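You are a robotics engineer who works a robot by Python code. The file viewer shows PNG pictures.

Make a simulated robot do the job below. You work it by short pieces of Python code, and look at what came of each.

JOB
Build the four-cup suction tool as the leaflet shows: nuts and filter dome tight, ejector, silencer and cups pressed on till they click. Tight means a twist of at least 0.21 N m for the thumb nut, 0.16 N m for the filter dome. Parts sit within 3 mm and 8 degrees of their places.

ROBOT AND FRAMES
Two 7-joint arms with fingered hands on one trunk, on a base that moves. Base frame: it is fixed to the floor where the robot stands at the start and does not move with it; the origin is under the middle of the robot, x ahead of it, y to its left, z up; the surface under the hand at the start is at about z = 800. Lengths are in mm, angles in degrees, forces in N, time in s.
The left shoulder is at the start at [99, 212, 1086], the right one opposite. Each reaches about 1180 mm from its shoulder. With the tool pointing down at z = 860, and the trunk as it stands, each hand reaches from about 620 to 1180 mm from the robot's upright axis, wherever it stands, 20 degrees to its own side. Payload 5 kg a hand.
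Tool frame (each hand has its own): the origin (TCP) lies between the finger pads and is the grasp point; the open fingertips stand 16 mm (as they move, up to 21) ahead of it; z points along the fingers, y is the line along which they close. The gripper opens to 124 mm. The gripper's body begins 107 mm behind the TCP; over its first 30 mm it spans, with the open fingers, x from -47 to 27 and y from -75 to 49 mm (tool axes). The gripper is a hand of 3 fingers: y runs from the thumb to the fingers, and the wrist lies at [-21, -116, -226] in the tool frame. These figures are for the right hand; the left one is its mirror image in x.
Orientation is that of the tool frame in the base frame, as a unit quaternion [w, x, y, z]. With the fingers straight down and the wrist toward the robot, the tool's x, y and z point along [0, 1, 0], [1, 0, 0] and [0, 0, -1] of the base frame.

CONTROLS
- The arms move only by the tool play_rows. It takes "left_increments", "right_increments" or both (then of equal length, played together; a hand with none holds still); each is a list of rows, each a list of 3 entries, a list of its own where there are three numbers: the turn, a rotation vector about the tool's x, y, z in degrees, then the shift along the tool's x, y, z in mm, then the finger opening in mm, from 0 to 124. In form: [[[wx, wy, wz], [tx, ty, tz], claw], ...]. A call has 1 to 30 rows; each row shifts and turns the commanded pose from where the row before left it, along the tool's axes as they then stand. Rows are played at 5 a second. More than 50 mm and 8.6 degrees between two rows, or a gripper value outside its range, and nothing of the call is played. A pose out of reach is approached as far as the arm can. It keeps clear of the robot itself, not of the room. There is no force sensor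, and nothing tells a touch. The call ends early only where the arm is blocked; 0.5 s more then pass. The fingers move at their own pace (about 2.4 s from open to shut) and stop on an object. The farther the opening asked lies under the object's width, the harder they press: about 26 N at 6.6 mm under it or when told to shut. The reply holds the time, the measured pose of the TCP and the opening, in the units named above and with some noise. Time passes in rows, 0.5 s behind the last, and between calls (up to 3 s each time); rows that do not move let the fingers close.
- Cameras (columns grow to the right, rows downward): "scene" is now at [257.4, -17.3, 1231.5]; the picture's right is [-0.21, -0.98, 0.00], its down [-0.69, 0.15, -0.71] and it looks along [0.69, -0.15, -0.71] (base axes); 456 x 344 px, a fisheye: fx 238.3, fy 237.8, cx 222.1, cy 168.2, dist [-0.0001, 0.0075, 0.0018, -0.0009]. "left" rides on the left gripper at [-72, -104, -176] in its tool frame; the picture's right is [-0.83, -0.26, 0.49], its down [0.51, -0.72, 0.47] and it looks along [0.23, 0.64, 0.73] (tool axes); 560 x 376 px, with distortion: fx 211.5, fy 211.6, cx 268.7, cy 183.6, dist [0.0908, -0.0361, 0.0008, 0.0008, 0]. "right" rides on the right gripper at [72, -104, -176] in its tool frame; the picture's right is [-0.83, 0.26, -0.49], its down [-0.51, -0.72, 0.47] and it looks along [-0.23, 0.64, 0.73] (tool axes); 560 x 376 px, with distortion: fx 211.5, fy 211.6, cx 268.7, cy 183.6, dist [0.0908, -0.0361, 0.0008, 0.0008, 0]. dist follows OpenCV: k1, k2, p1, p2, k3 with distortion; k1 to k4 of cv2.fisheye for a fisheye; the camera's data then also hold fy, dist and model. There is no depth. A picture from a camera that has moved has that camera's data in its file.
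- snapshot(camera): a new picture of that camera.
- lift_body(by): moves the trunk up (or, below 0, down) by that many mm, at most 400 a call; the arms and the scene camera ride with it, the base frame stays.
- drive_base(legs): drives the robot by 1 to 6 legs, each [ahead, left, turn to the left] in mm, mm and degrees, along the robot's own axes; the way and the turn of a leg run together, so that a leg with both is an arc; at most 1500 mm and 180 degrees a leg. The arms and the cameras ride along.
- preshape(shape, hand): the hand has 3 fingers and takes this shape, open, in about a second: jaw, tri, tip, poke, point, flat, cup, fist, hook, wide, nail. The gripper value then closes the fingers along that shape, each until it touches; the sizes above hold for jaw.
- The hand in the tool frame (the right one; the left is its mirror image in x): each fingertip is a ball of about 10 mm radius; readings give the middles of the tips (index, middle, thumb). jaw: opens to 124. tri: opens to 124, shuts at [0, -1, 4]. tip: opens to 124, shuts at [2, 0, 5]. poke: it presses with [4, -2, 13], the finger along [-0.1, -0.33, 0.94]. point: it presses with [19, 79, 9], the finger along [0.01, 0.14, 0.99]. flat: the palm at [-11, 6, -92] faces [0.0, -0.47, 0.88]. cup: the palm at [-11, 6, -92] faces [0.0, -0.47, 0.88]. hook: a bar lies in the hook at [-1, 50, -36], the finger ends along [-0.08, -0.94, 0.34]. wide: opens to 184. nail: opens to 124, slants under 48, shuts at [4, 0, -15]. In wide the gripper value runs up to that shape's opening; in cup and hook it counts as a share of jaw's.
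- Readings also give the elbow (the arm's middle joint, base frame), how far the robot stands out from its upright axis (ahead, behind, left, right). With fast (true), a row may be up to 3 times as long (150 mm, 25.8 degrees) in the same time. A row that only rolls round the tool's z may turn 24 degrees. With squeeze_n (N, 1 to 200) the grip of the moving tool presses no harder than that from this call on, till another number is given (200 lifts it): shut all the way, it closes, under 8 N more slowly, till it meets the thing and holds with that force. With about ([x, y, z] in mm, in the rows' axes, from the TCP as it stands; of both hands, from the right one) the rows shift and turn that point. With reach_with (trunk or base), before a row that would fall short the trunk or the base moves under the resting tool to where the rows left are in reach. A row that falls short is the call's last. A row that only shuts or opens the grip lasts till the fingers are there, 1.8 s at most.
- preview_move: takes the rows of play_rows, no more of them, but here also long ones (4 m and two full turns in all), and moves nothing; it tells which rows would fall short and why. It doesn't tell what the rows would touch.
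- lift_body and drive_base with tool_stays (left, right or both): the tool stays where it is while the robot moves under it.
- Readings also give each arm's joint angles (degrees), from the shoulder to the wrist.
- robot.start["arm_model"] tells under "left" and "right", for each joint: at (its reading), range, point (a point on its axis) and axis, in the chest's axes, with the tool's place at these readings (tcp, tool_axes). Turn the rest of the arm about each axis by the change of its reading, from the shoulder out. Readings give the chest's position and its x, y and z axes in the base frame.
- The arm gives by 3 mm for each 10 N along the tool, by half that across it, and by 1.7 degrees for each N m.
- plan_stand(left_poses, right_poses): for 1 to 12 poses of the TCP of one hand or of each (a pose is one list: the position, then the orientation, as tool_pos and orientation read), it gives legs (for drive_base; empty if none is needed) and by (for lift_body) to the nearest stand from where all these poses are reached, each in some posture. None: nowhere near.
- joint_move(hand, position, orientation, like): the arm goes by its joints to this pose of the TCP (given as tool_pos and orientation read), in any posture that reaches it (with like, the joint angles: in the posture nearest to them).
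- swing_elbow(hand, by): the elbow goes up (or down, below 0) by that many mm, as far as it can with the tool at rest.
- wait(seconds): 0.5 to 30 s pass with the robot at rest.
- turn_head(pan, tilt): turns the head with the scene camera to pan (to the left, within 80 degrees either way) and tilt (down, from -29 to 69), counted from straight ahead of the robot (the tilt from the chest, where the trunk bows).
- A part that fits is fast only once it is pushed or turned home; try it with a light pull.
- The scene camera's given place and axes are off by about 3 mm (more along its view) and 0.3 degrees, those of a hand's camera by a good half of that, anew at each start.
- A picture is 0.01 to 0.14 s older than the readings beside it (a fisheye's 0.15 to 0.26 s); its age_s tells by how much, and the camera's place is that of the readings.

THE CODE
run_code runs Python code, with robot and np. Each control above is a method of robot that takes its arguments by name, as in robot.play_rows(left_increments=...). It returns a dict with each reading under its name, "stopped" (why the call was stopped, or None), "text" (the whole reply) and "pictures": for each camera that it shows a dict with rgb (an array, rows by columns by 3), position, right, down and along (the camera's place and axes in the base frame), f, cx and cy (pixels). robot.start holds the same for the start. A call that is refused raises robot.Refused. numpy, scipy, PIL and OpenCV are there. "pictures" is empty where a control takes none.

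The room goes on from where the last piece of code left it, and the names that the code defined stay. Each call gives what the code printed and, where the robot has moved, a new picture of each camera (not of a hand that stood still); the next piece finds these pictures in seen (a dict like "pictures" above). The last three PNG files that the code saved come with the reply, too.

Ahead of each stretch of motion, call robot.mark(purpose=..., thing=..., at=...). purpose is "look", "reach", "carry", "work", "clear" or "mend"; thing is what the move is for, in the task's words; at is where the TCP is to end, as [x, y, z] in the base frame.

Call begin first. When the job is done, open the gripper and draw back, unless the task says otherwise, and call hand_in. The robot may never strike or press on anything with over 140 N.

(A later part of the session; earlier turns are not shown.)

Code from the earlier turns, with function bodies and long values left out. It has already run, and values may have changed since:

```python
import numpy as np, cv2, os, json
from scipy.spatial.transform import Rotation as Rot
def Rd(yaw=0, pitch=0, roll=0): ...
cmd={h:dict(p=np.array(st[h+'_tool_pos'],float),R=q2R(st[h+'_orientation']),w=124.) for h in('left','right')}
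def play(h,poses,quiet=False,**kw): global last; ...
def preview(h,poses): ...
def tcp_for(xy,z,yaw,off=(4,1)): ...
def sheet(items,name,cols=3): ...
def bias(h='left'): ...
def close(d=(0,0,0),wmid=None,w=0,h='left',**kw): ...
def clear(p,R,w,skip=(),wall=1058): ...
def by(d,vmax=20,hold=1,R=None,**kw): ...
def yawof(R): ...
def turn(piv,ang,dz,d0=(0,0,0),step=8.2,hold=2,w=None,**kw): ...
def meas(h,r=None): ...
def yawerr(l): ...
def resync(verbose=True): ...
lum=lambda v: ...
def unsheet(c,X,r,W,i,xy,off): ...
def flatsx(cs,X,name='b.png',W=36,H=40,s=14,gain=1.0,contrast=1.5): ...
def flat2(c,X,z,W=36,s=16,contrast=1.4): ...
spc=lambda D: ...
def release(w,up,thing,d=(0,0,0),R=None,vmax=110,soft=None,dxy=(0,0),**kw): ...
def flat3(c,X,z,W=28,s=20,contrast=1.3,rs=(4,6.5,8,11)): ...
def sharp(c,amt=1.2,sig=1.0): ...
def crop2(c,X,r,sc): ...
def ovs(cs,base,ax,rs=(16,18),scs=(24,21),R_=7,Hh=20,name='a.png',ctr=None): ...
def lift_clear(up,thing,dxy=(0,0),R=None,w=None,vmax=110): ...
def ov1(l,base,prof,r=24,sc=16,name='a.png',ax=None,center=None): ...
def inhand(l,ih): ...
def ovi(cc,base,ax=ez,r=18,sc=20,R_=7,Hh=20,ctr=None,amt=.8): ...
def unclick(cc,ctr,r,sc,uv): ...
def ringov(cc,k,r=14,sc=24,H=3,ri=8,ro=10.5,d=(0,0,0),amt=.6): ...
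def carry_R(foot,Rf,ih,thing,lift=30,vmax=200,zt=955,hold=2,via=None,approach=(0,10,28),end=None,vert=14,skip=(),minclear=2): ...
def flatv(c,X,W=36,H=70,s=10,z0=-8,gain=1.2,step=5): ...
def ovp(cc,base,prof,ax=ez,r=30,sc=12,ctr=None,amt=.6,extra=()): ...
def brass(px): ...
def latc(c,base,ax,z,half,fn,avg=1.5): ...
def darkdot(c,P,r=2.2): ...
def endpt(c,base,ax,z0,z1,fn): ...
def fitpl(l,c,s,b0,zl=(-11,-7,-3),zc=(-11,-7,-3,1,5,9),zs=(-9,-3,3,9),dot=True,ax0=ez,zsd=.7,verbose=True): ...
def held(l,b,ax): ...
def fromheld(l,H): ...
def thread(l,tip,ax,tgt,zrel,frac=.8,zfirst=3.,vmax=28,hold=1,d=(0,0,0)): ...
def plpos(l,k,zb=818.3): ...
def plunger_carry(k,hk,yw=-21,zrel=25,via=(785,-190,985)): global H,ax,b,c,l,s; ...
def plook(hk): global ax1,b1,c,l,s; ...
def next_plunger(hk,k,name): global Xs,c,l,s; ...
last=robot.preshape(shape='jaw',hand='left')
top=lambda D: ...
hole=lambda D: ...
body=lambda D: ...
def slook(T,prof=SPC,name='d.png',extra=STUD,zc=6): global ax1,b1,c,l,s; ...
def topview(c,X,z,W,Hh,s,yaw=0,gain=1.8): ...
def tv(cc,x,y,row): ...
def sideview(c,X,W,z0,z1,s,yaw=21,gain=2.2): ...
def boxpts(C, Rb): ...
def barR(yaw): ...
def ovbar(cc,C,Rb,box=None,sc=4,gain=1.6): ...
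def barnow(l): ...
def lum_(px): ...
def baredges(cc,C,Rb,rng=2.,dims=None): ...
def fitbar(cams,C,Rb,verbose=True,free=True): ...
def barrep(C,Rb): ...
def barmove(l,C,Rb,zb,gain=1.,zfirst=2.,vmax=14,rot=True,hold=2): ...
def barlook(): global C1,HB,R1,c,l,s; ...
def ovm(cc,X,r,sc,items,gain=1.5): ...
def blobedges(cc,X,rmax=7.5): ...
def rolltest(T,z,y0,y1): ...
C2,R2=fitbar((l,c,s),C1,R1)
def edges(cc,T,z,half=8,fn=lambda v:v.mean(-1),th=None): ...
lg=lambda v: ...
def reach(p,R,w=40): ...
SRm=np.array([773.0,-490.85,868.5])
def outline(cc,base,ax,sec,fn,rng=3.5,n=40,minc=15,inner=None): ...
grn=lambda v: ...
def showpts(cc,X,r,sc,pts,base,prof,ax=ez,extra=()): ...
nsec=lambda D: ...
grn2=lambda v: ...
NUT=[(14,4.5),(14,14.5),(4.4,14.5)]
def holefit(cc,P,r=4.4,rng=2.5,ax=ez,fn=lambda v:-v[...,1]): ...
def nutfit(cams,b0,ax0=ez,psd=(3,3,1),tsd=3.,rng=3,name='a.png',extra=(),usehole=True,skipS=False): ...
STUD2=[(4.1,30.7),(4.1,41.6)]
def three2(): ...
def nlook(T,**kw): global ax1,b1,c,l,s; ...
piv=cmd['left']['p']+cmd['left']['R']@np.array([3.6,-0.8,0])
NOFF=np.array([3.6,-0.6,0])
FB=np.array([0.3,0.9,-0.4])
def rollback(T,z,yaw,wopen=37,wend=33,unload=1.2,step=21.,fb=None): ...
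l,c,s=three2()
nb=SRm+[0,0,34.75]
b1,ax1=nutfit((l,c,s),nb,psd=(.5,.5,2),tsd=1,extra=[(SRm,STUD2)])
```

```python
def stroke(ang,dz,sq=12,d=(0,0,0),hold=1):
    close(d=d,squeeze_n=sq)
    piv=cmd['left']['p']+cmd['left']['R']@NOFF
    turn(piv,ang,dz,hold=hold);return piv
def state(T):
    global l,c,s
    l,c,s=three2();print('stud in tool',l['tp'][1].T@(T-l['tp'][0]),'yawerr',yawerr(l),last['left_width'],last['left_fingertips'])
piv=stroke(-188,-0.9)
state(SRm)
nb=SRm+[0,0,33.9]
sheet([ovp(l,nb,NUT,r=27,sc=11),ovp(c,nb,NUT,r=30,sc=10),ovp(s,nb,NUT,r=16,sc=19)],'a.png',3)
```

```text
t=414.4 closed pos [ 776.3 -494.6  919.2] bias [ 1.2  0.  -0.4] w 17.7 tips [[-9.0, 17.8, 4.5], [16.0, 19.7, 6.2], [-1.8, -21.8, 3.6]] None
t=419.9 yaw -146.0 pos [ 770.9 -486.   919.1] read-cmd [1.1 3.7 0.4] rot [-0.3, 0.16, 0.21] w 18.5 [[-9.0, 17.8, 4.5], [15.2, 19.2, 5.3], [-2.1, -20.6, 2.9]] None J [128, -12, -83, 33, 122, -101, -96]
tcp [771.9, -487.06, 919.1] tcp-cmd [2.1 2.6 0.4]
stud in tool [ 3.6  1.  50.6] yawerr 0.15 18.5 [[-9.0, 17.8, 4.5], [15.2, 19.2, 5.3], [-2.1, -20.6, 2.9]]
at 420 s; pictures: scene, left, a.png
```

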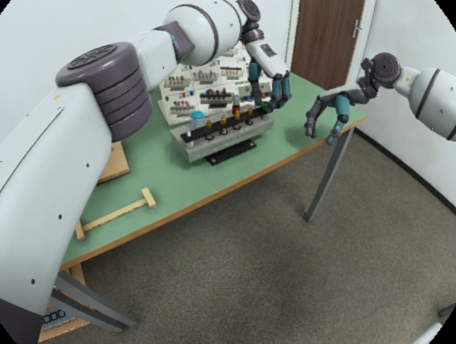

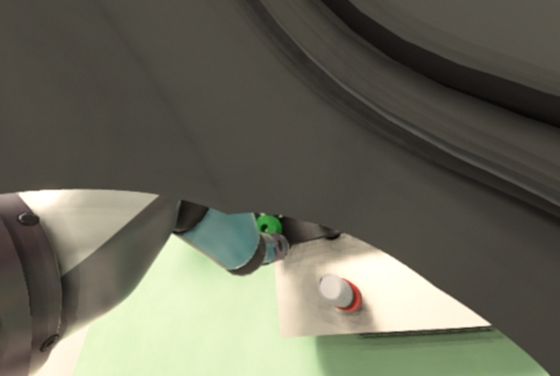

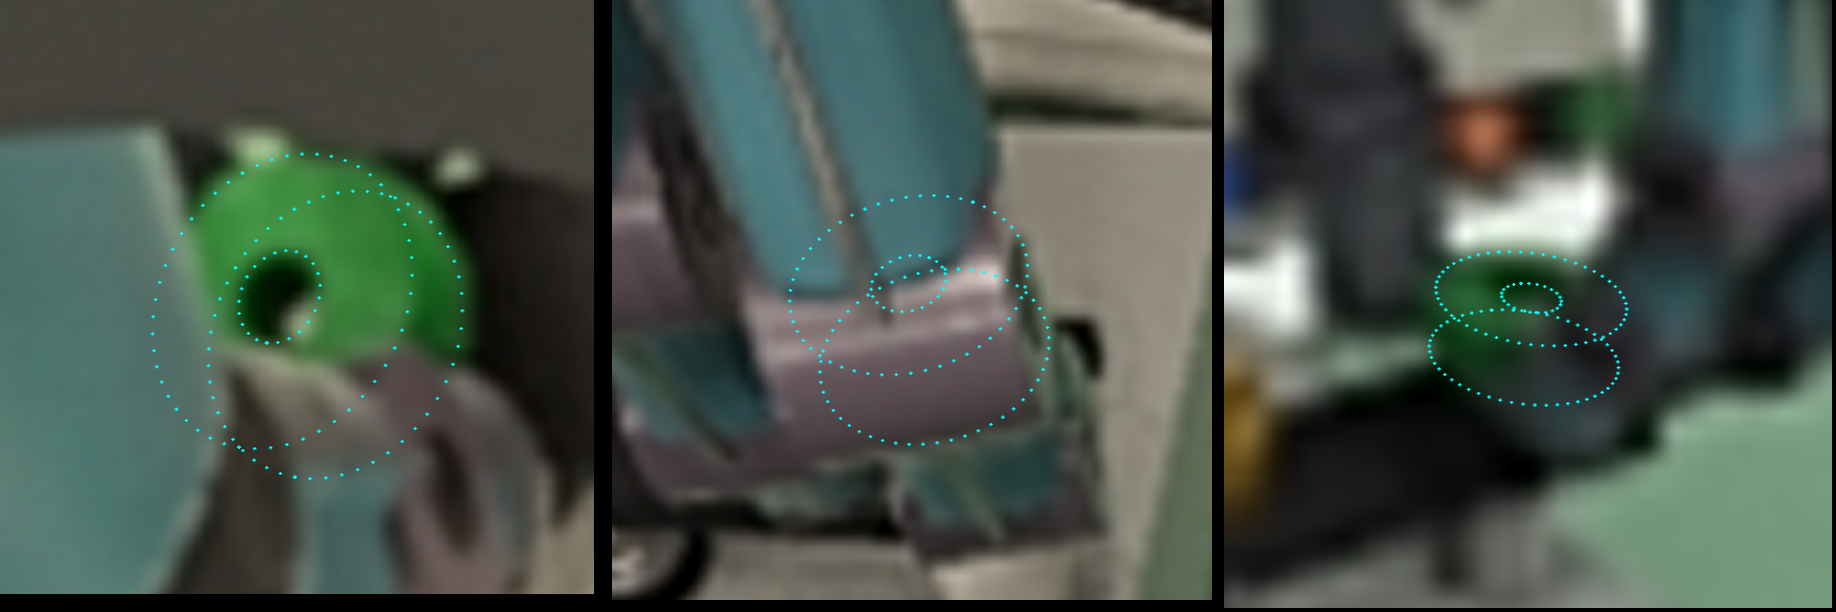

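```python
def rollback(T,z,yaw,wopen=37,wend=33,unload=None,step=21.,fb=None):
    p=cmd['left']['p'];R=cmd['left']['R'];y0=yawof(R)
    if y0>yaw: y0-=360
    fb=FB if fb is None else fb
    p1=np.r_[T[:2],z]-fb;ang=yaw-y0;n=int(np.ceil(ang/step))+1;wt=np.ones(n);wt[0]=wt[-1]=.5;ts=np.cumsum(wt)/wt.sum()
    R2=Rd(yaw);p2=np.r_[T[:2],z]-R2@NOFF-fb
    u=(l['tp'][0]-p-[-.3,.5,0]) if unload is None else np.array(unload,float)
    poses=([(p+u,R,cmd['left']['w'])] if np.linalg.norm(u)>1.2 else [])
    u=u if poses else 0*u
    poses+=[(p+u,R,wopen),(p1,Rd(y0),wopen)]+[(p1,Rd(y0+ang*t),wopen) for t in ts]+[(p2,R2,wend)]
    t=preview('left',poses);assert 'every row is in reach' in t,t
    r=play('left',poses,quiet=True);resync()
    pp,RR=meas('left');print(f"t={r['time']} back, yaw",round(yawof(RR),1),'read-cmd',bias(),r['stopped'],'J',np.round(r['left_joint angles']).astype(int).tolist())
    if 'out of reach' in r['text'] or r['stopped']: print(r['text']);raise RuntimeError('short')
    return r
def stroke(piv,ang,z0,dz,sq=12,hold=1):
    R=cmd['left']['R'];d=np.r_[piv[:2],z0]-R@NOFF-cmd['left']['p']
    if np.linalg.norm(d)>1.0: close(d=d,squeeze_n=sq);d=0*d
    else: close(squeeze_n=sq)
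    turn(piv,ang,dz,d0=d,hold=hold)
FB=np.array([0.,0.7,-0.4]);PR=SRm+[0.1,-0.7,0]
rollback(SRm,918.9,42)
state(SRm)
b1,ax1=nutfit((l,s),SRm+[0,0,33.9],psd=(.5,.5,2),tsd=1,extra=[(SRm,STUD2)]);print(b1-SRm)
```

```text
resync [1.2 0.1 0.7] spread [[-0.1, -0.1, -0.4], [0.1, -0.4, -0.0], [0.0, 0.5, 0.4]] rot [-0.31, 0.14, 0.1]
t=424.4 back, yaw 42.1 read-cmd [ 0.6  0.9 -2.2] None J [135, -9, -96, 69, 68, -104, 116]
tcp [776.04, -492.8, 918.91] tcp-cmd [-1.   1.  -1.1]
stud in tool [ 3.5 -0.6 50.4] yawerr 0.11 33.0 [[-7.8, 26.1, 4.7], [15.6, 27.1, 4.8], [-0.3, -27.5, 4.2]]
nut base [773.11, -490.67, 902.72] tilt [0.4, 0.0] {'R': 14.2, 'z0': 4.5, 'H': 14.5, 'r': 4.1}
[ 0.1  0.2 34.2]
at 424 s; pictures: scene, left, a.png
```

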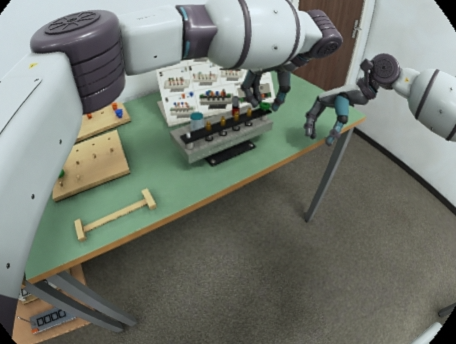

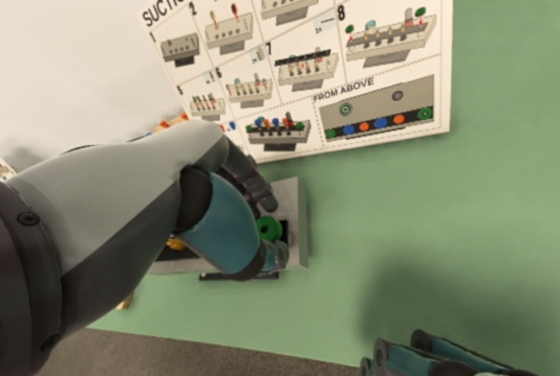

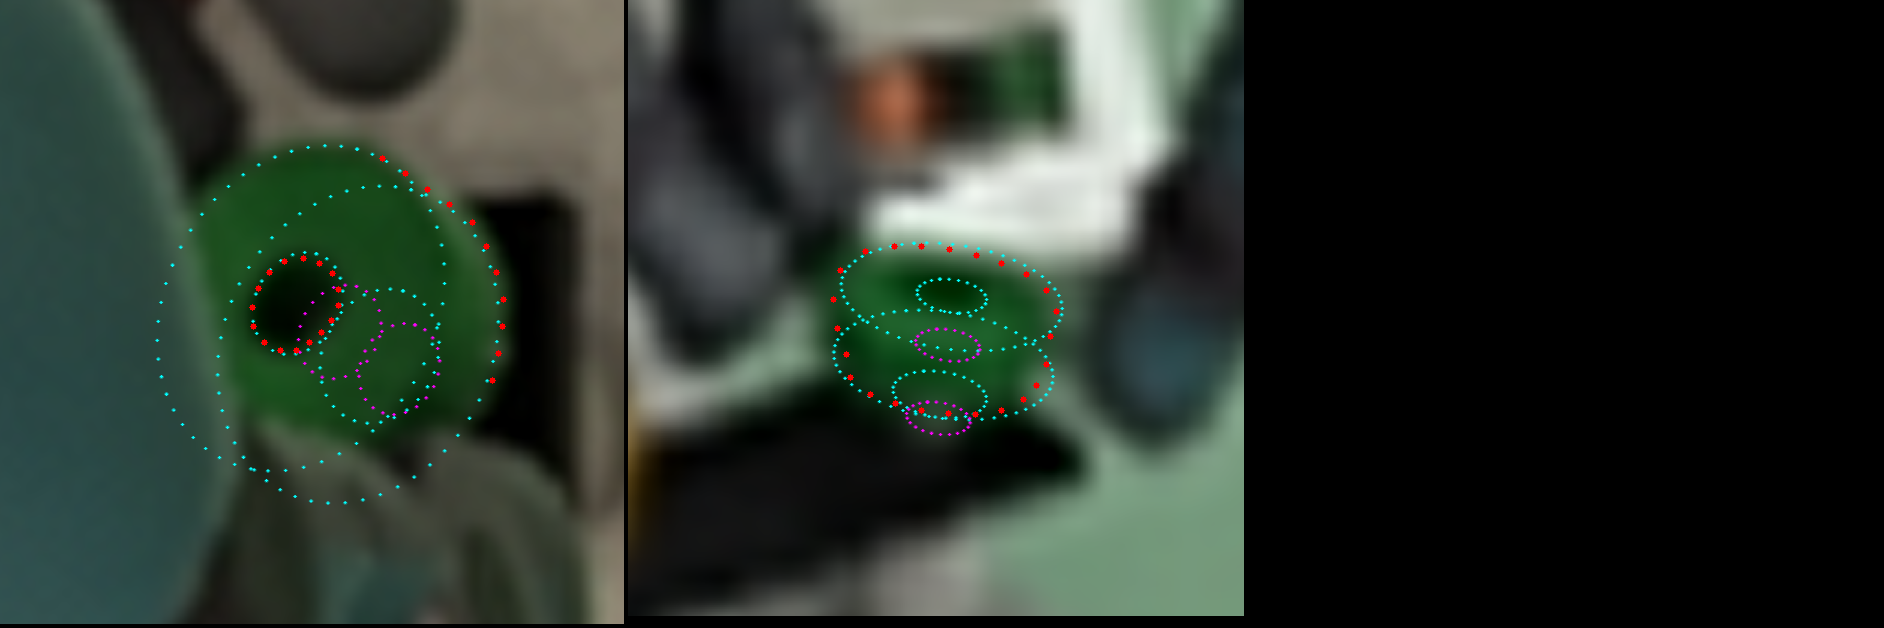

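```python
def stroke(piv,ang,z0,dz,sq=12,hold=1):
    R=cmd['left']['R'];d=np.r_[piv[:2],z0]-R@NOFF-cmd['left']['p']
    if np.linalg.norm(d)>1.8: close(d=d,squeeze_n=sq);d=0*d
    else: close(squeeze_n=sq)
    turn(piv,ang,dz,d0=d,hold=hold)
def free(): return yawerr(l)<.3 and last['left_fingertips'][2][0]>-3.5
stroke(PR,-188,919.4,-0.7)
state(SRm)
if free():
    rollback(SRm,918.9,42);state(SRm)
    b1,ax1=nutfit((l,s),SRm+[0,0,33.5],psd=(.5,.5,2),tsd=1,extra=[(SRm,STUD2)]);print(b1-SRm)
```

```text
t=425.5 closed pos [ 777.4 -494.   920.9] bias [ 0.3 -0.2  0.9] w 18.2 tips [[-9.1, 15.6, 5.1], [16.6, 18.7, 5.4], [0.4, -21.6, 3.9]] None
t=430.8 yaw -146.0 pos [ 771.1 -487.9  919.5] read-cmd [0.5 1.  0.8] rot [-0.71, 0.38, 0.46] w 19.2 [[-8.0, 15.8, 5.2], [16.6, 18.7, 5.4], [-1.0, -21.7, 2.7]] None J [128, -11, -84, 35, 124, -100, -96]
tcp [770.63, -487.86, 919.55] tcp-cmd [0.  1.  0.9]
stud in tool [ 3.5 -0.8 51.1] yawerr 0.4 19.2 [[-8.0, 15.8, 5.2], [16.6, 18.7, 5.4], [-1.0, -21.7, 2.7]]
at 431 s; pictures: scene, left
```

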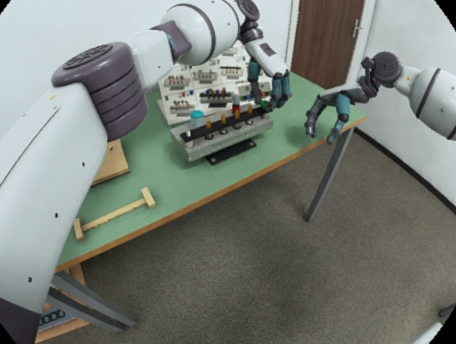

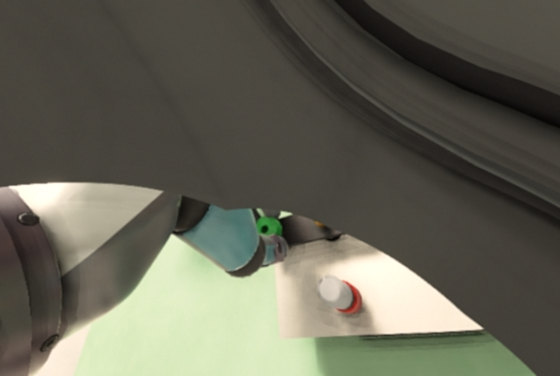

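```python
def cmdori(L=600):
    cols=[]
    for k in range(3):
        acc=[]
        for sg in(1,-1):
            d=np.zeros(3);d[k]=sg*L
            t=robot.preview_move(left_increments=[[[0,0,0],d.tolist(),cmd['left']['w']]])['text']
            if '(base frame): ' not in t: print(t);return None
            acc.append(np.array(json.loads(t.split('(base frame): ')[1].split('\n')[0])).mean(0))
        cols.append((acc[0]-acc[1])/(2*L))
    return np.array(cols).T
Rc=cmdori(60);print(Rc)
if Rc is not None:
    U,_,V=np.linalg.svd(Rc);Rc=U@V
    print('controller vs mine',np.round(np.degrees(Rot.from_matrix(Rc@cmd['left']['R'].T).as_rotvec()),2))
Rc=cmdori(600)
if Rc is not None:
    print(np.linalg.norm(Rc,axis=0));U,_,V=np.linalg.svd(Rc);Rc=U@V
    print('controller vs mine',np.round(np.degrees(Rot.from_matrix(Rc@cmd['left']['R'].T).as_rotvec()),2).tolist())
    print('measured vs controller',np.round(np.degrees(Rot.from_matrix(l['tp'][1]@Rc.T).as_rotvec()),2).tolist())
```

```text
[[ 0.6 -0.8 -0. ]
 [-0.8 -0.6  0. ]
 [-0.   0.  -1. ]]
controller vs mine [-0.1  0.4  0.1]
[1. 1. 1.]
controller vs mine [-0.07, 0.16, 0.17]
measured vs controller [-0.62, 0.14, 0.23]
at 431 s; pictures: scene
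```

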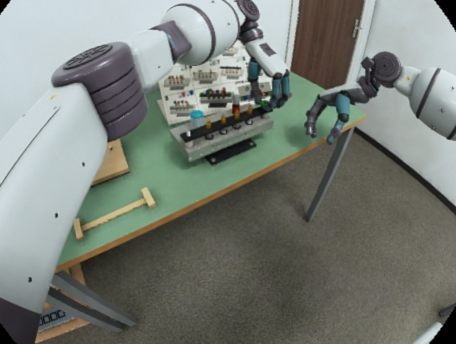

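```python
_resync=resync
def resync(verbose=True):
    Rc=cmdori(900);U,_,V=np.linalg.svd(Rc);Rc=U@V
    e=np.degrees(Rot.from_matrix(Rc@cmd['left']['R'].T).as_rotvec());assert np.abs(e).max()<3,e
    cmd['left']['R']=Rc
    if verbose: print('ori resync',np.round(e,2).tolist())
    _resync(verbose)
resync()
rollback(SRm,918.9,42);state(SRm)
b1,ax1=nutfit((l,s),SRm+[0,0,33.5],psd=(.5,.5,2),tsd=1,extra=[(SRm,STUD2)]);print(b1-SRm)
```

```text
ori resync [-0.07, 0.15, 0.17]
resync [0.5 0.5 1. ] spread [[0.0, -0.2, 0.1], [-0.4, 0.2, 0.3], [0.3, -0.0, -0.5]] rot [-0.64, 0.22, 0.29]
ori resync [-0.01, -0.0, -0.03]
resync [ 0.4 -0.2  0.1] spread [[0.2, -0.1, 0.5], [0.2, -0.6, -0.4], [-0.4, 0.8, -0.0]] rot [-0.1, 0.05, 0.23]
t=435.2 back, yaw 42.2 read-cmd [-0.5  0.2 -0.6] None J [135, -9, -95, 69, 68, -105, 116]
tcp [774.09, -493.86, 919.39] tcp-cmd [-2.2  0.1 -0. ]
stud in tool [ 3.   1.3 50.9] yawerr 0.19 34.6 [[-7.5, 24.7, 4.7], [16.8, 25.0, 3.8], [-0.6, -25.4, 3.2]]
nut base [772.72, -490.48, 902.33] tilt [0.1, 0.2] {'R': 14.2, 'z0': 4.4, 'H': 14.5, 'r': 4.1}
[-0.3  0.4 33.8]
at 435 s; pictures: scene, left, a.png
```

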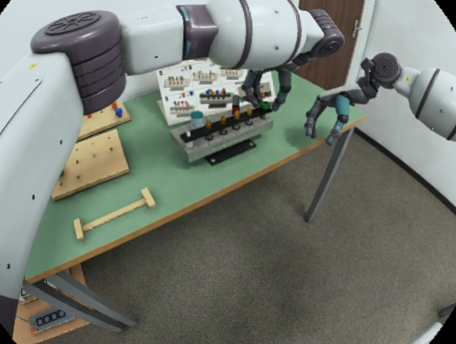

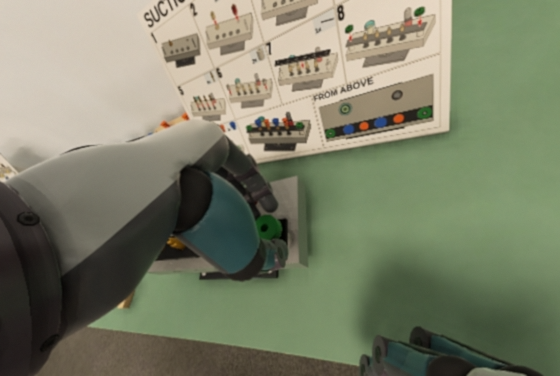

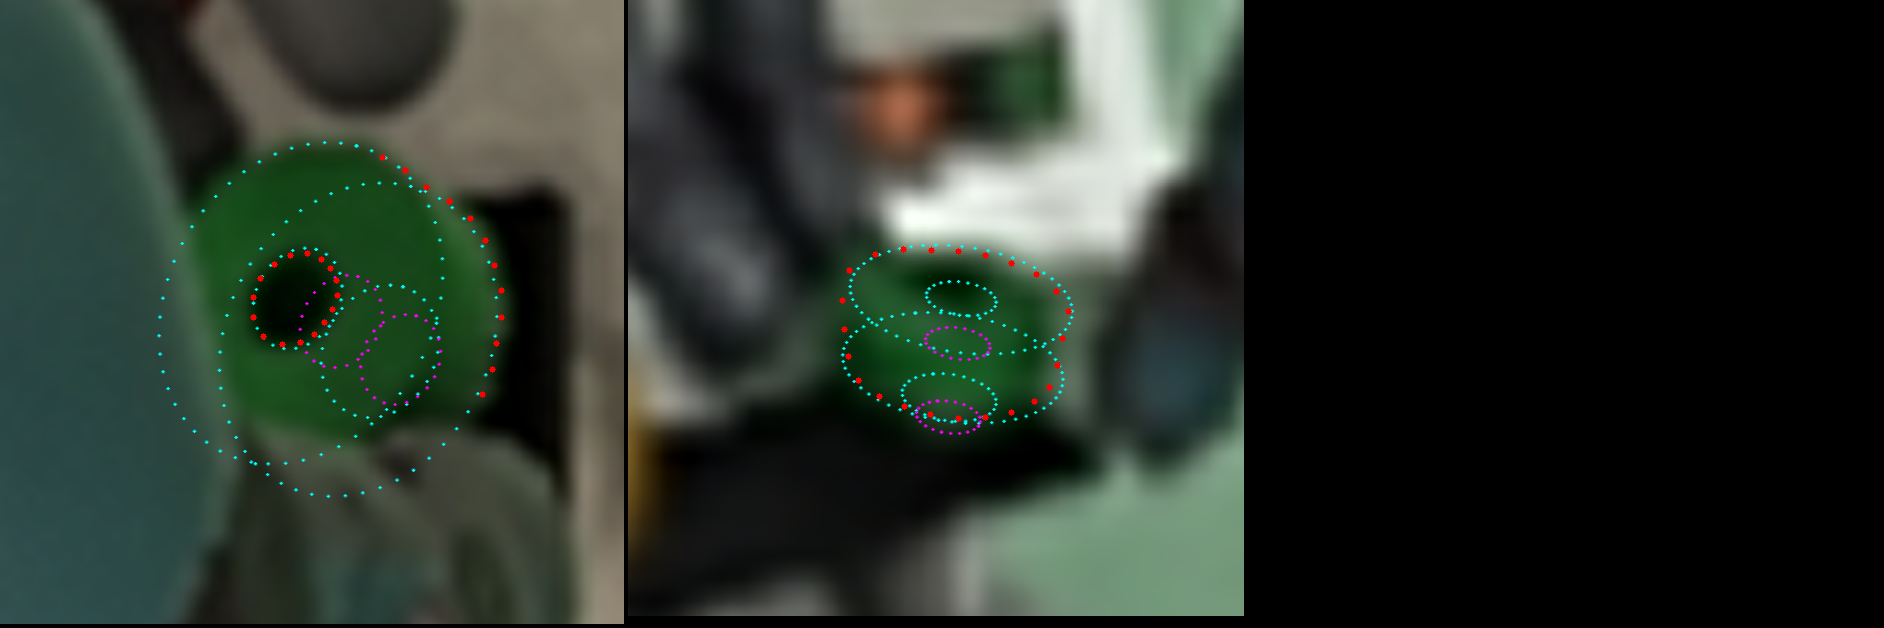

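```python
def free(): return last['left_fingertips'][2][0]>-3.3
zn=33.7
for i in range(2):
    stroke(PR,-182,919.2,-0.6,sq=10)
    state(SRm);zn-=.63
    if not free(): break
    rollback(SRm,918.7,42);state(SRm)
    b1,ax1=nutfit((l,s),SRm+[0,0,zn],psd=(.5,.5,2),tsd=1,extra=[(SRm,STUD2)]);print(b1-SRm)
```

```text
t=436.3 closed pos [ 775.8 -493.4  918.6] bias [-0.5  0.6 -0.8] w 18.8 tips [[-8.9, 18.3, 5.1], [15.6, 20.4, 5.2], [-0.3, -21.9, 4.3]] None
t=441.6 yaw -140.0 pos [ 771.1 -488.3  917.8] read-cmd [ 0.8  0.9 -0.8] rot [-0.73, 0.34, -0.13] w 18.8 [[-9.1, 16.6, 4.2], [16.8, 19.0, 5.4], [-2.1, -21.9, 3.2]] None J [127, -9, -83, 39, 123, -96, -90]
tcp [771.47, -487.75, 918.4] tcp-cmd [ 1.1  1.4 -0.2]
stud in tool [ 3.1  0.2 49.9] yawerr -0.15 18.8 [[-9.1, 16.6, 4.2], [16.8, 19.0, 5.4], [-2.1, -21.9, 3.2]]
ori resync [-0.03, 0.01, 0.1]
resync [0.4 0.7 0.2] spread [[0.1, 0.3, 0.1], [-0.4, 0.3, 0.0], [0.3, -0.6, -0.2]] rot [-0.03, 0.14, -0.0]
t=446.1 back, yaw 42.1 read-cmd [-1.4  1.4  0.4] None J [135, -9, -96, 69, 68, -104, 116]
tcp [774.19, -491.14, 919.48] tcp-cmd [-2.1  2.   0.2]
stud in tool [ 0.9 -0.6 51. ] yawerr -0.02 33.8 [[-8.2, 24.3, 5.0], [15.4, 25.7, 3.9], [0.6, -27.4, 2.7]]
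nut base [773.2, -490.28, 901.96] tilt [0.3, 0.7] {'R': 14.1, 'z0': 4.4, 'H': 14.6, 'r': 4.1}
[ 0.2  0.6 33.5]
t=447.2 closed pos [ 775.6 -492.7  918.9] bias [-0.7  0.5 -0.4] w 21.6 tips [[-7.9, 18.6, 5.0], [15.3, 19.5, 5.0], [-0.9, -22.3, 3.4]] None
t=452.8 yaw -139.9 pos [ 770.6 -488.1  918.2] read-cmd [ 0.3  1.1 -0.4] rot [-0.39, 0.05, -0.0] w 18.7 [[-8.2, 17.8, 4.8], [15.7, 17.4, 4.9], [-2.1, -21.4, 3.6]] None J [127, -9, -84, 39, 124, -96, -90]
tcp [770.82, -488.53, 919.19] tcp-cmd [0.5 0.7 0.6]
stud in tool [ 2.9 -0.4 50.7] yawerr -0.02 18.7 [[-8.2, 17.8, 4.8], [15.7, 17.4, 4.9], [-2.1, -21.4, 3.6]]
ori resync [-0.04, 0.0, 0.07]
resync [0.4 0.  0.7] spread [[-0.2, 0.1, 0.1], [-0.1, -0.8, 0.1], [0.3, 0.7, -0.2]] rot [-0.12, 0.2, 0.14]
t=457.2 back, yaw 42.2 read-cmd [ 0.9 -0.6  0.8] None J [136, -9, -97, 69, 69, -103, 116]
tcp [775.18, -493.76, 919.61] tcp-cmd [-1.   0.1 -0.2]
stud in tool [ 3.6  0.5 51.1] yawerr 0.13 35.5 [[-8.9, 27.1, 5.3], [15.6, 28.5, 4.2], [-0.1, -27.6, 3.0]]
nut base [772.95, -490.18, 901.15] tilt [0.1, 0.5] {'R': 14.2, 'z0': 4.4, 'H': 14.5, 'r': 4.1}
[-0.1  0.7 32.7]
at 457 s; pictures: scene, a.png
```

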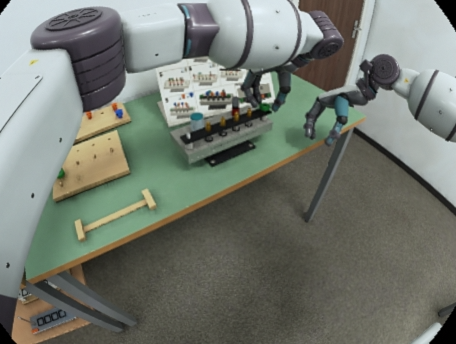

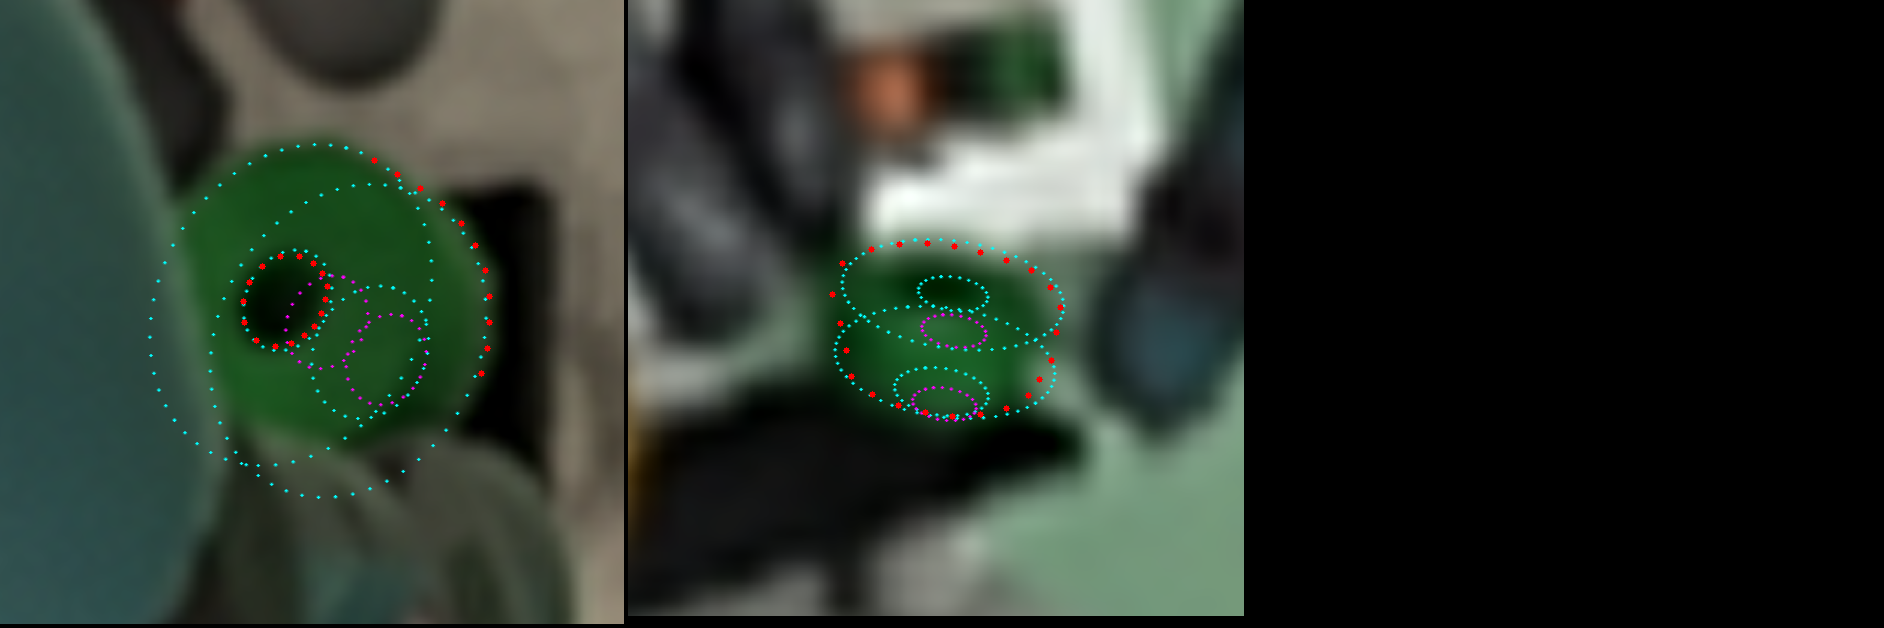

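```python
def rerr():
    return np.degrees(Rot.from_matrix(meas('left')[1]@cmd['left']['R'].T).as_rotvec())[2]
def segstroke(piv,total,nseg,z0,dz,sq=10):
    R=cmd['left']['R'];d=np.r_[piv[:2],z0]-R@NOFF-cmd['left']['p']
    if np.linalg.norm(d)>1.8: close(d=d,squeeze_n=sq);d=0*d
    else: close(squeeze_n=sq)
    for i in range(nseg):
        turn(piv,total/nseg,dz/nseg,d0=d,hold=0);d=0*d
        if last['left_fingertips'][2][0]<-3.4 or rerr()>.45: print('load after seg',i+1);return False
    return True
ok=segstroke(PR,-182,3,918.7,-0.5)
state(SRm)
if ok:
    rollback(SRm,918.4,42);state(SRm)
    b1,ax1=nutfit((l,s),SRm+[0,0,32.1],psd=(.5,.5,2),tsd=1,extra=[(SRm,STUD2)]);print(b1-SRm)
```

```text
t=458.3 closed pos [ 776.8 -494.4  920.6] bias [ 0.6 -0.6  0.8] w 20.3 tips [[-9.0, 18.2, 5.5], [16.2, 21.1, 5.4], [-1.3, -21.3, 4.5]] None
t=460.5 yaw -18.6 pos [ 772.1 -495.7  919.3] read-cmd [-0.4 -0.5  0.8] rot [0.09, -0.13, -0.04] w 19.9 [[-8.7, 16.9, 5.1], [16.9, 20.1, 5.1], [-0.6, -21.2, 3.0]] None J [132, 6, -92, 86, 63, -73, 66]
t=462.9 yaw -79.3 pos [ 768.5 -492.4  918.7] read-cmd [-1.2  0.4  0.4] rot [-0.24, -0.17, -0.18] w 19.9 [[-8.8, 16.3, 3.8], [15.2, 19.0, 4.5], [-1.7, -21.1, 3.1]] None J [124, 8, -81, 75, 95, -62, -15]
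t=465.0 yaw -139.9 pos [ 770.6 -486.   918.1] read-cmd [ 0.3  3.2 -0.1] rot [-0.3, -0.0, 0.39] w 17.7 [[-8.5, 17.3, 6.0], [16.1, 20.5, 5.6], [-0.2, -20.3, 4.1]] None J [127, -9, -83, 39, 123, -96, -89]
tcp [770.66, -486.39, 919.0] tcp-cmd [0.3 2.8 0.8]
stud in tool [ 4.7  1.  50.5] yawerr 0.32 17.7 [[-8.5, 17.3, 6.0], [16.1, 20.5, 5.6], [-0.2, -20.3, 4.1]]
ori resync [-0.09, 0.0, 0.05]
resync [0.7 0.6 0.2] spread [[0.3, -0.3, -0.7], [-0.3, 0.1, 0.6], [-0.0, 0.1, 0.1]] rot [0.09, -0.0, 0.05]
t=469.6 back, yaw 42.1 read-cmd [ 1.1 -0.4  2.5] None J [136, -9, -97, 69, 70, -103, 116]
tcp [776.57, -492.67, 921.47] tcp-cmd [0.  0.5 2.5]
stud in tool [ 3.7 -1.4 53. ] yawerr 0.08 32.3 [[-8.4, 24.7, 4.1], [15.7, 26.1, 5.4], [-0.1, -26.2, 4.0]]
nut base [773.22, -490.05, 901.16] tilt [0.7, 0.6] {'R': 14.2, 'z0': 4.4, 'H': 14.6, 'r': 4.2}
[ 0.2  0.8 32.7]
at 470 s; pictures: scene, left, a.png
```

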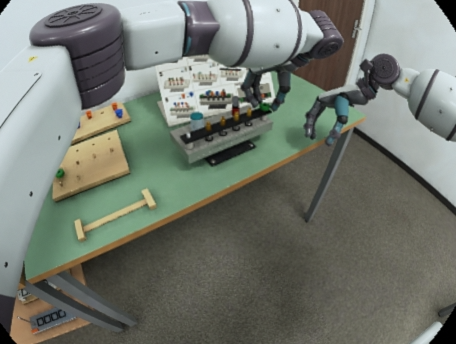

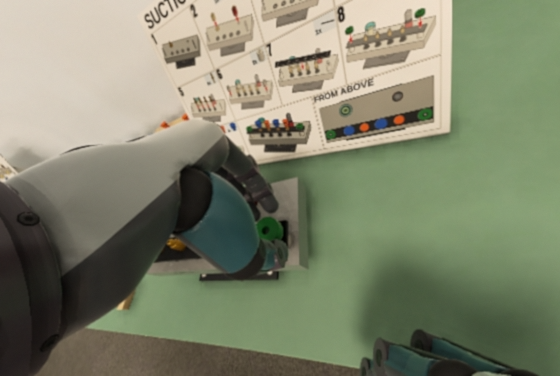

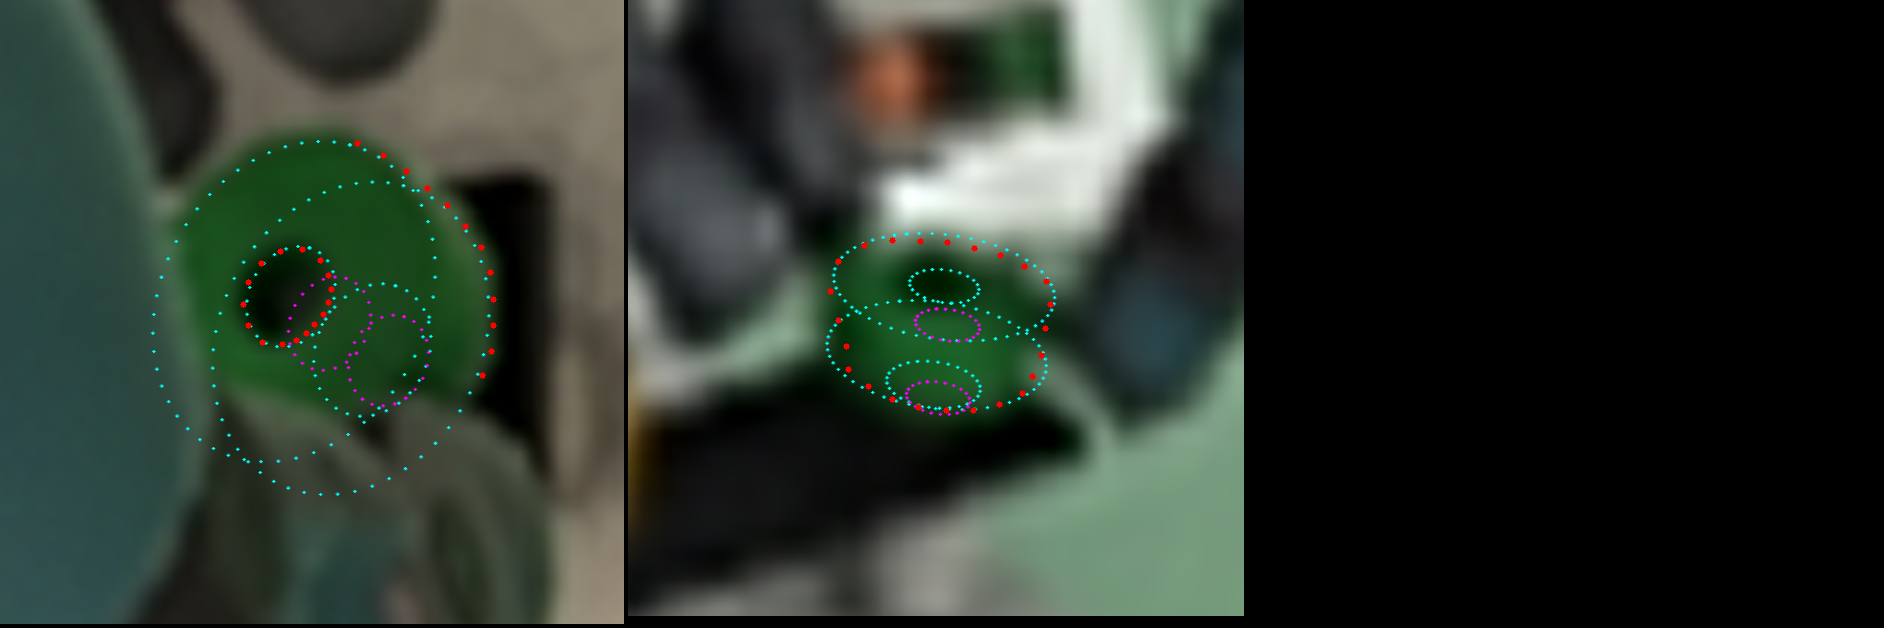

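```python
print(l['src']['reads'])
r=robot.snapshot(camera='left');print([k for k in r.keys()]);print(r['text'][:600])
state(SRm);print(l['src']['reads'])
b1,ax1=nutfit((l,s),SRm+[0,0,32.1],psd=(.5,.5,2),tsd=1,extra=[(SRm,STUD2)]);print(b1-SRm)
sheet([ovbar(l,C2,R2,sc=6,box=(140,170,330,300)),ovbar(c,C2,R2,sc=5)],'b.png',1)
```

```text
(array([ 777.6, -493.6,  921.5]), array([ 775.5, -491.8,  921.4]), array([ 776.5, -493.2,  919. ]))
['stopped', 'text', 'taken', 'pictures']
taken
tcp [776.57, -492.67, 921.47] tcp-cmd [0.  0.5 2.5]
stud in tool [ 3.7 -1.4 53. ] yawerr 0.08 32.3 [[-8.4, 24.7, 4.1], [15.7, 26.1, 5.4], [-0.1, -26.2, 4.0]]
(array([ 777.6, -493.6,  921.5]), array([ 775.5, -491.8,  921.4]), array([ 776.5, -493.2,  919. ]))
nut base [773.23, -490.07, 901.16] tilt [0.7, 0.6] {'R': 14.2, 'z0': 4.4, 'H': 14.6, 'r': 4.2}
[ 0.2  0.8 32.7]
at 470 s; pictures: a.png, b.png
```

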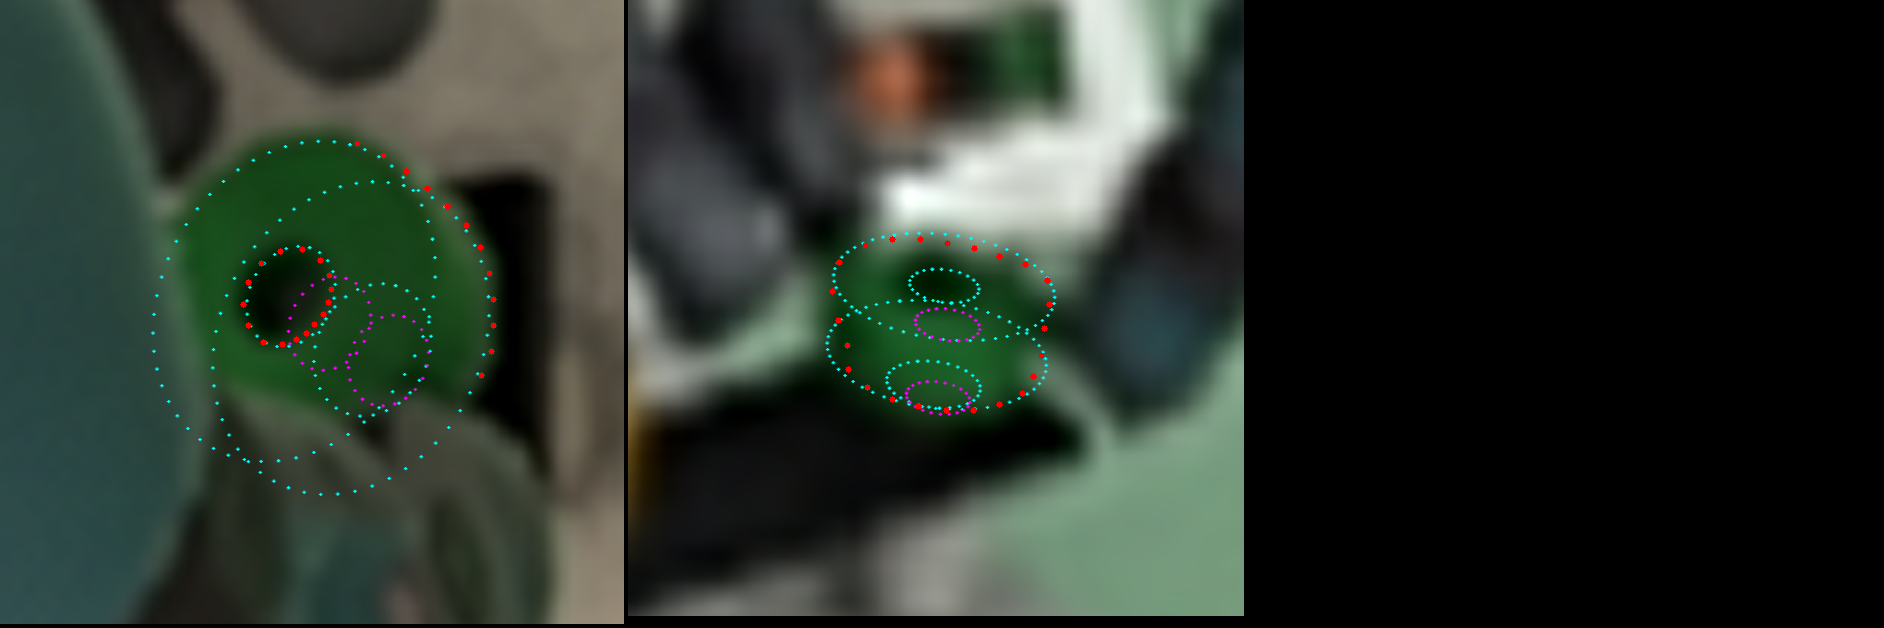

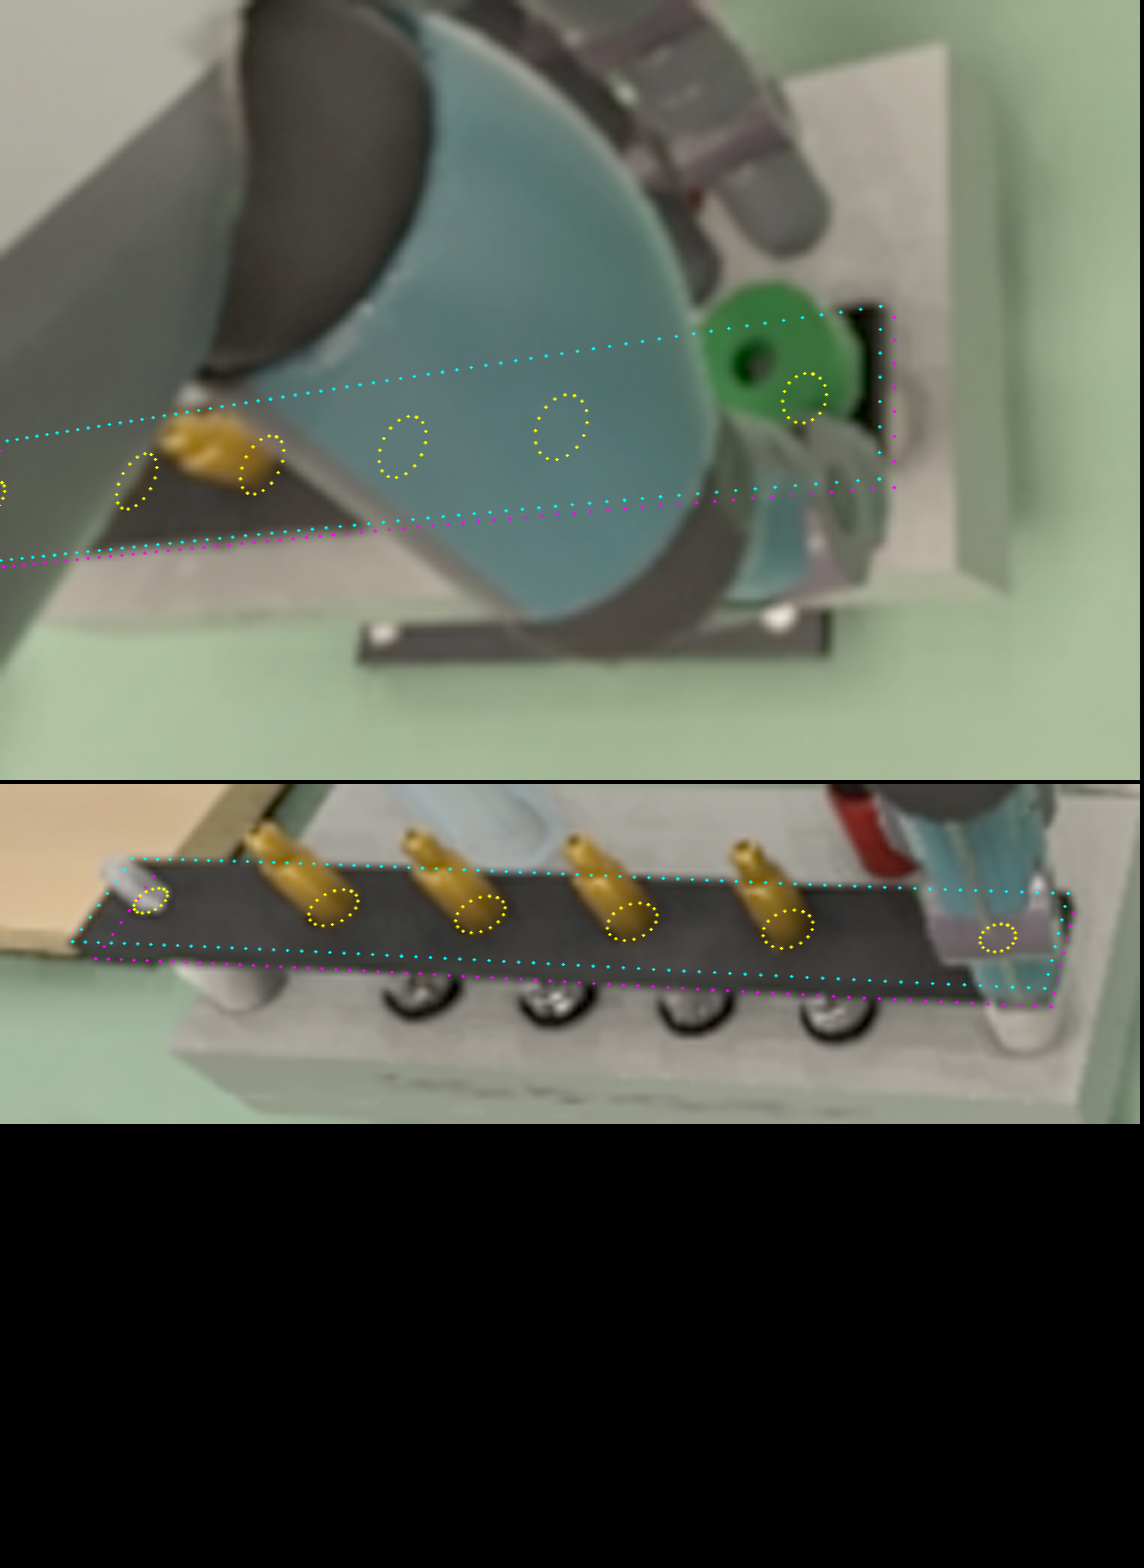

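```python
def segstroke(piv,total,nseg,z0,dz,sq=10,zc=None):
    R=cmd['left']['R'];d=np.r_[piv[:2],z0]-R@NOFF-cmd['left']['p']
    e=l['tp'][0][2]-z0
    if e>1.2:
        dd=np.array([0,0,-min(e*.6,1.6)]);close(d=dd,squeeze_n=sq);d=d-dd
    else: close(squeeze_n=sq)
    for i in range(nseg):
        turn(piv,total/nseg,dz/nseg,d0=d,hold=0);d=0*d
        if last['left_fingertips'][2][0]<-3.4 or rerr()>.5: print('load after seg',i+1);return False
    return True
ok=segstroke(PR,-182,3,918.3,-0.4)
state(SRm)
if ok:
    rollback(SRm,917.9,42);state(SRm)
    b1,ax1=nutfit((l,s),SRm+[0,0,31.5],psd=(.5,.5,2),tsd=1,extra=[(SRm,STUD2)]);print(b1-SRm)
```

```text
t=470.9 closed pos [ 777.2 -492.8  918.6] bias [0.7 0.4 1.2] w 22.5 tips [[-8.1, 16.3, 5.2], [16.5, 20.4, 3.4], [0.4, -24.8, 4.8]] None
t=473.1 yaw -18.6 pos [ 772.8 -495.1  919.1] read-cmd [0.3 0.1 1. ] rot [-0.15, -0.21, 0.06] w 18.4 [[-8.6, 16.0, 4.7], [14.8, 18.8, 5.4], [-1.2, -23.5, 3.9]] None J [132, 6, -92, 86, 63, -72, 67]
t=475.3 yaw -79.3 pos [ 767.8 -492.2  918.3] read-cmd [-1.9  0.6  0.3] rot [-0.05, -0.07, 0.07] w 19.9 [[-8.2, 16.2, 4.6], [16.0, 18.3, 4.0], [-1.3, -21.7, 3.1]] None J [125, 8, -82, 75, 96, -62, -15]
t=477.5 yaw -139.9 pos [ 768.4 -487.3  918.5] read-cmd [-1.9  1.9  0.6] rot [-0.09, 0.26, -0.0] w 19.7 [[-8.1, 15.8, 4.1], [15.4, 17.2, 5.1], [-1.3, -21.7, 3.1]] None J [127, -9, -84, 39, 124, -96, -89]
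tcp [768.74, -487.63, 918.86] tcp-cmd [-1.6  1.6  1. ]
stud in tool [ 5.3 -1.4 50.3] yawerr -0.05 19.7 [[-8.1, 15.8, 4.1], [15.4, 17.2, 5.1], [-1.3, -21.7, 3.1]]
ori resync [0.01, 0.02, 0.09]
resync [ 0.3 -0.3  1.3] spread [[-0.7, -0.2, -0.2], [0.6, 0.3, -0.0], [0.0, -0.1, 0.2]] rot [-0.22, 0.08, 0.37]
t=481.9 back, yaw 42.5 read-cmd [1.5 1.8 0.3] None J [135, -9, -96, 69, 68, -104, 116]
tcp [776.29, -491.5, 919.29] tcp-cmd [ 0.1  2.6 -0.3]
stud in tool [ 2.8 -1.8 50.8] yawerr 0.33 34.5 [[-8.8, 28.2, 5.7], [15.8, 26.8, 5.9], [0.7, -27.5, 5.1]]
nut base [772.73, -490.48, 900.52] tilt [0.2, 0.4] {'R': 14.1, 'z0': 4.4, 'H': 14.5, 'r': 4.2}
[-0.3  0.4 32. ]
at 482 s; pictures: scene, a.png
```

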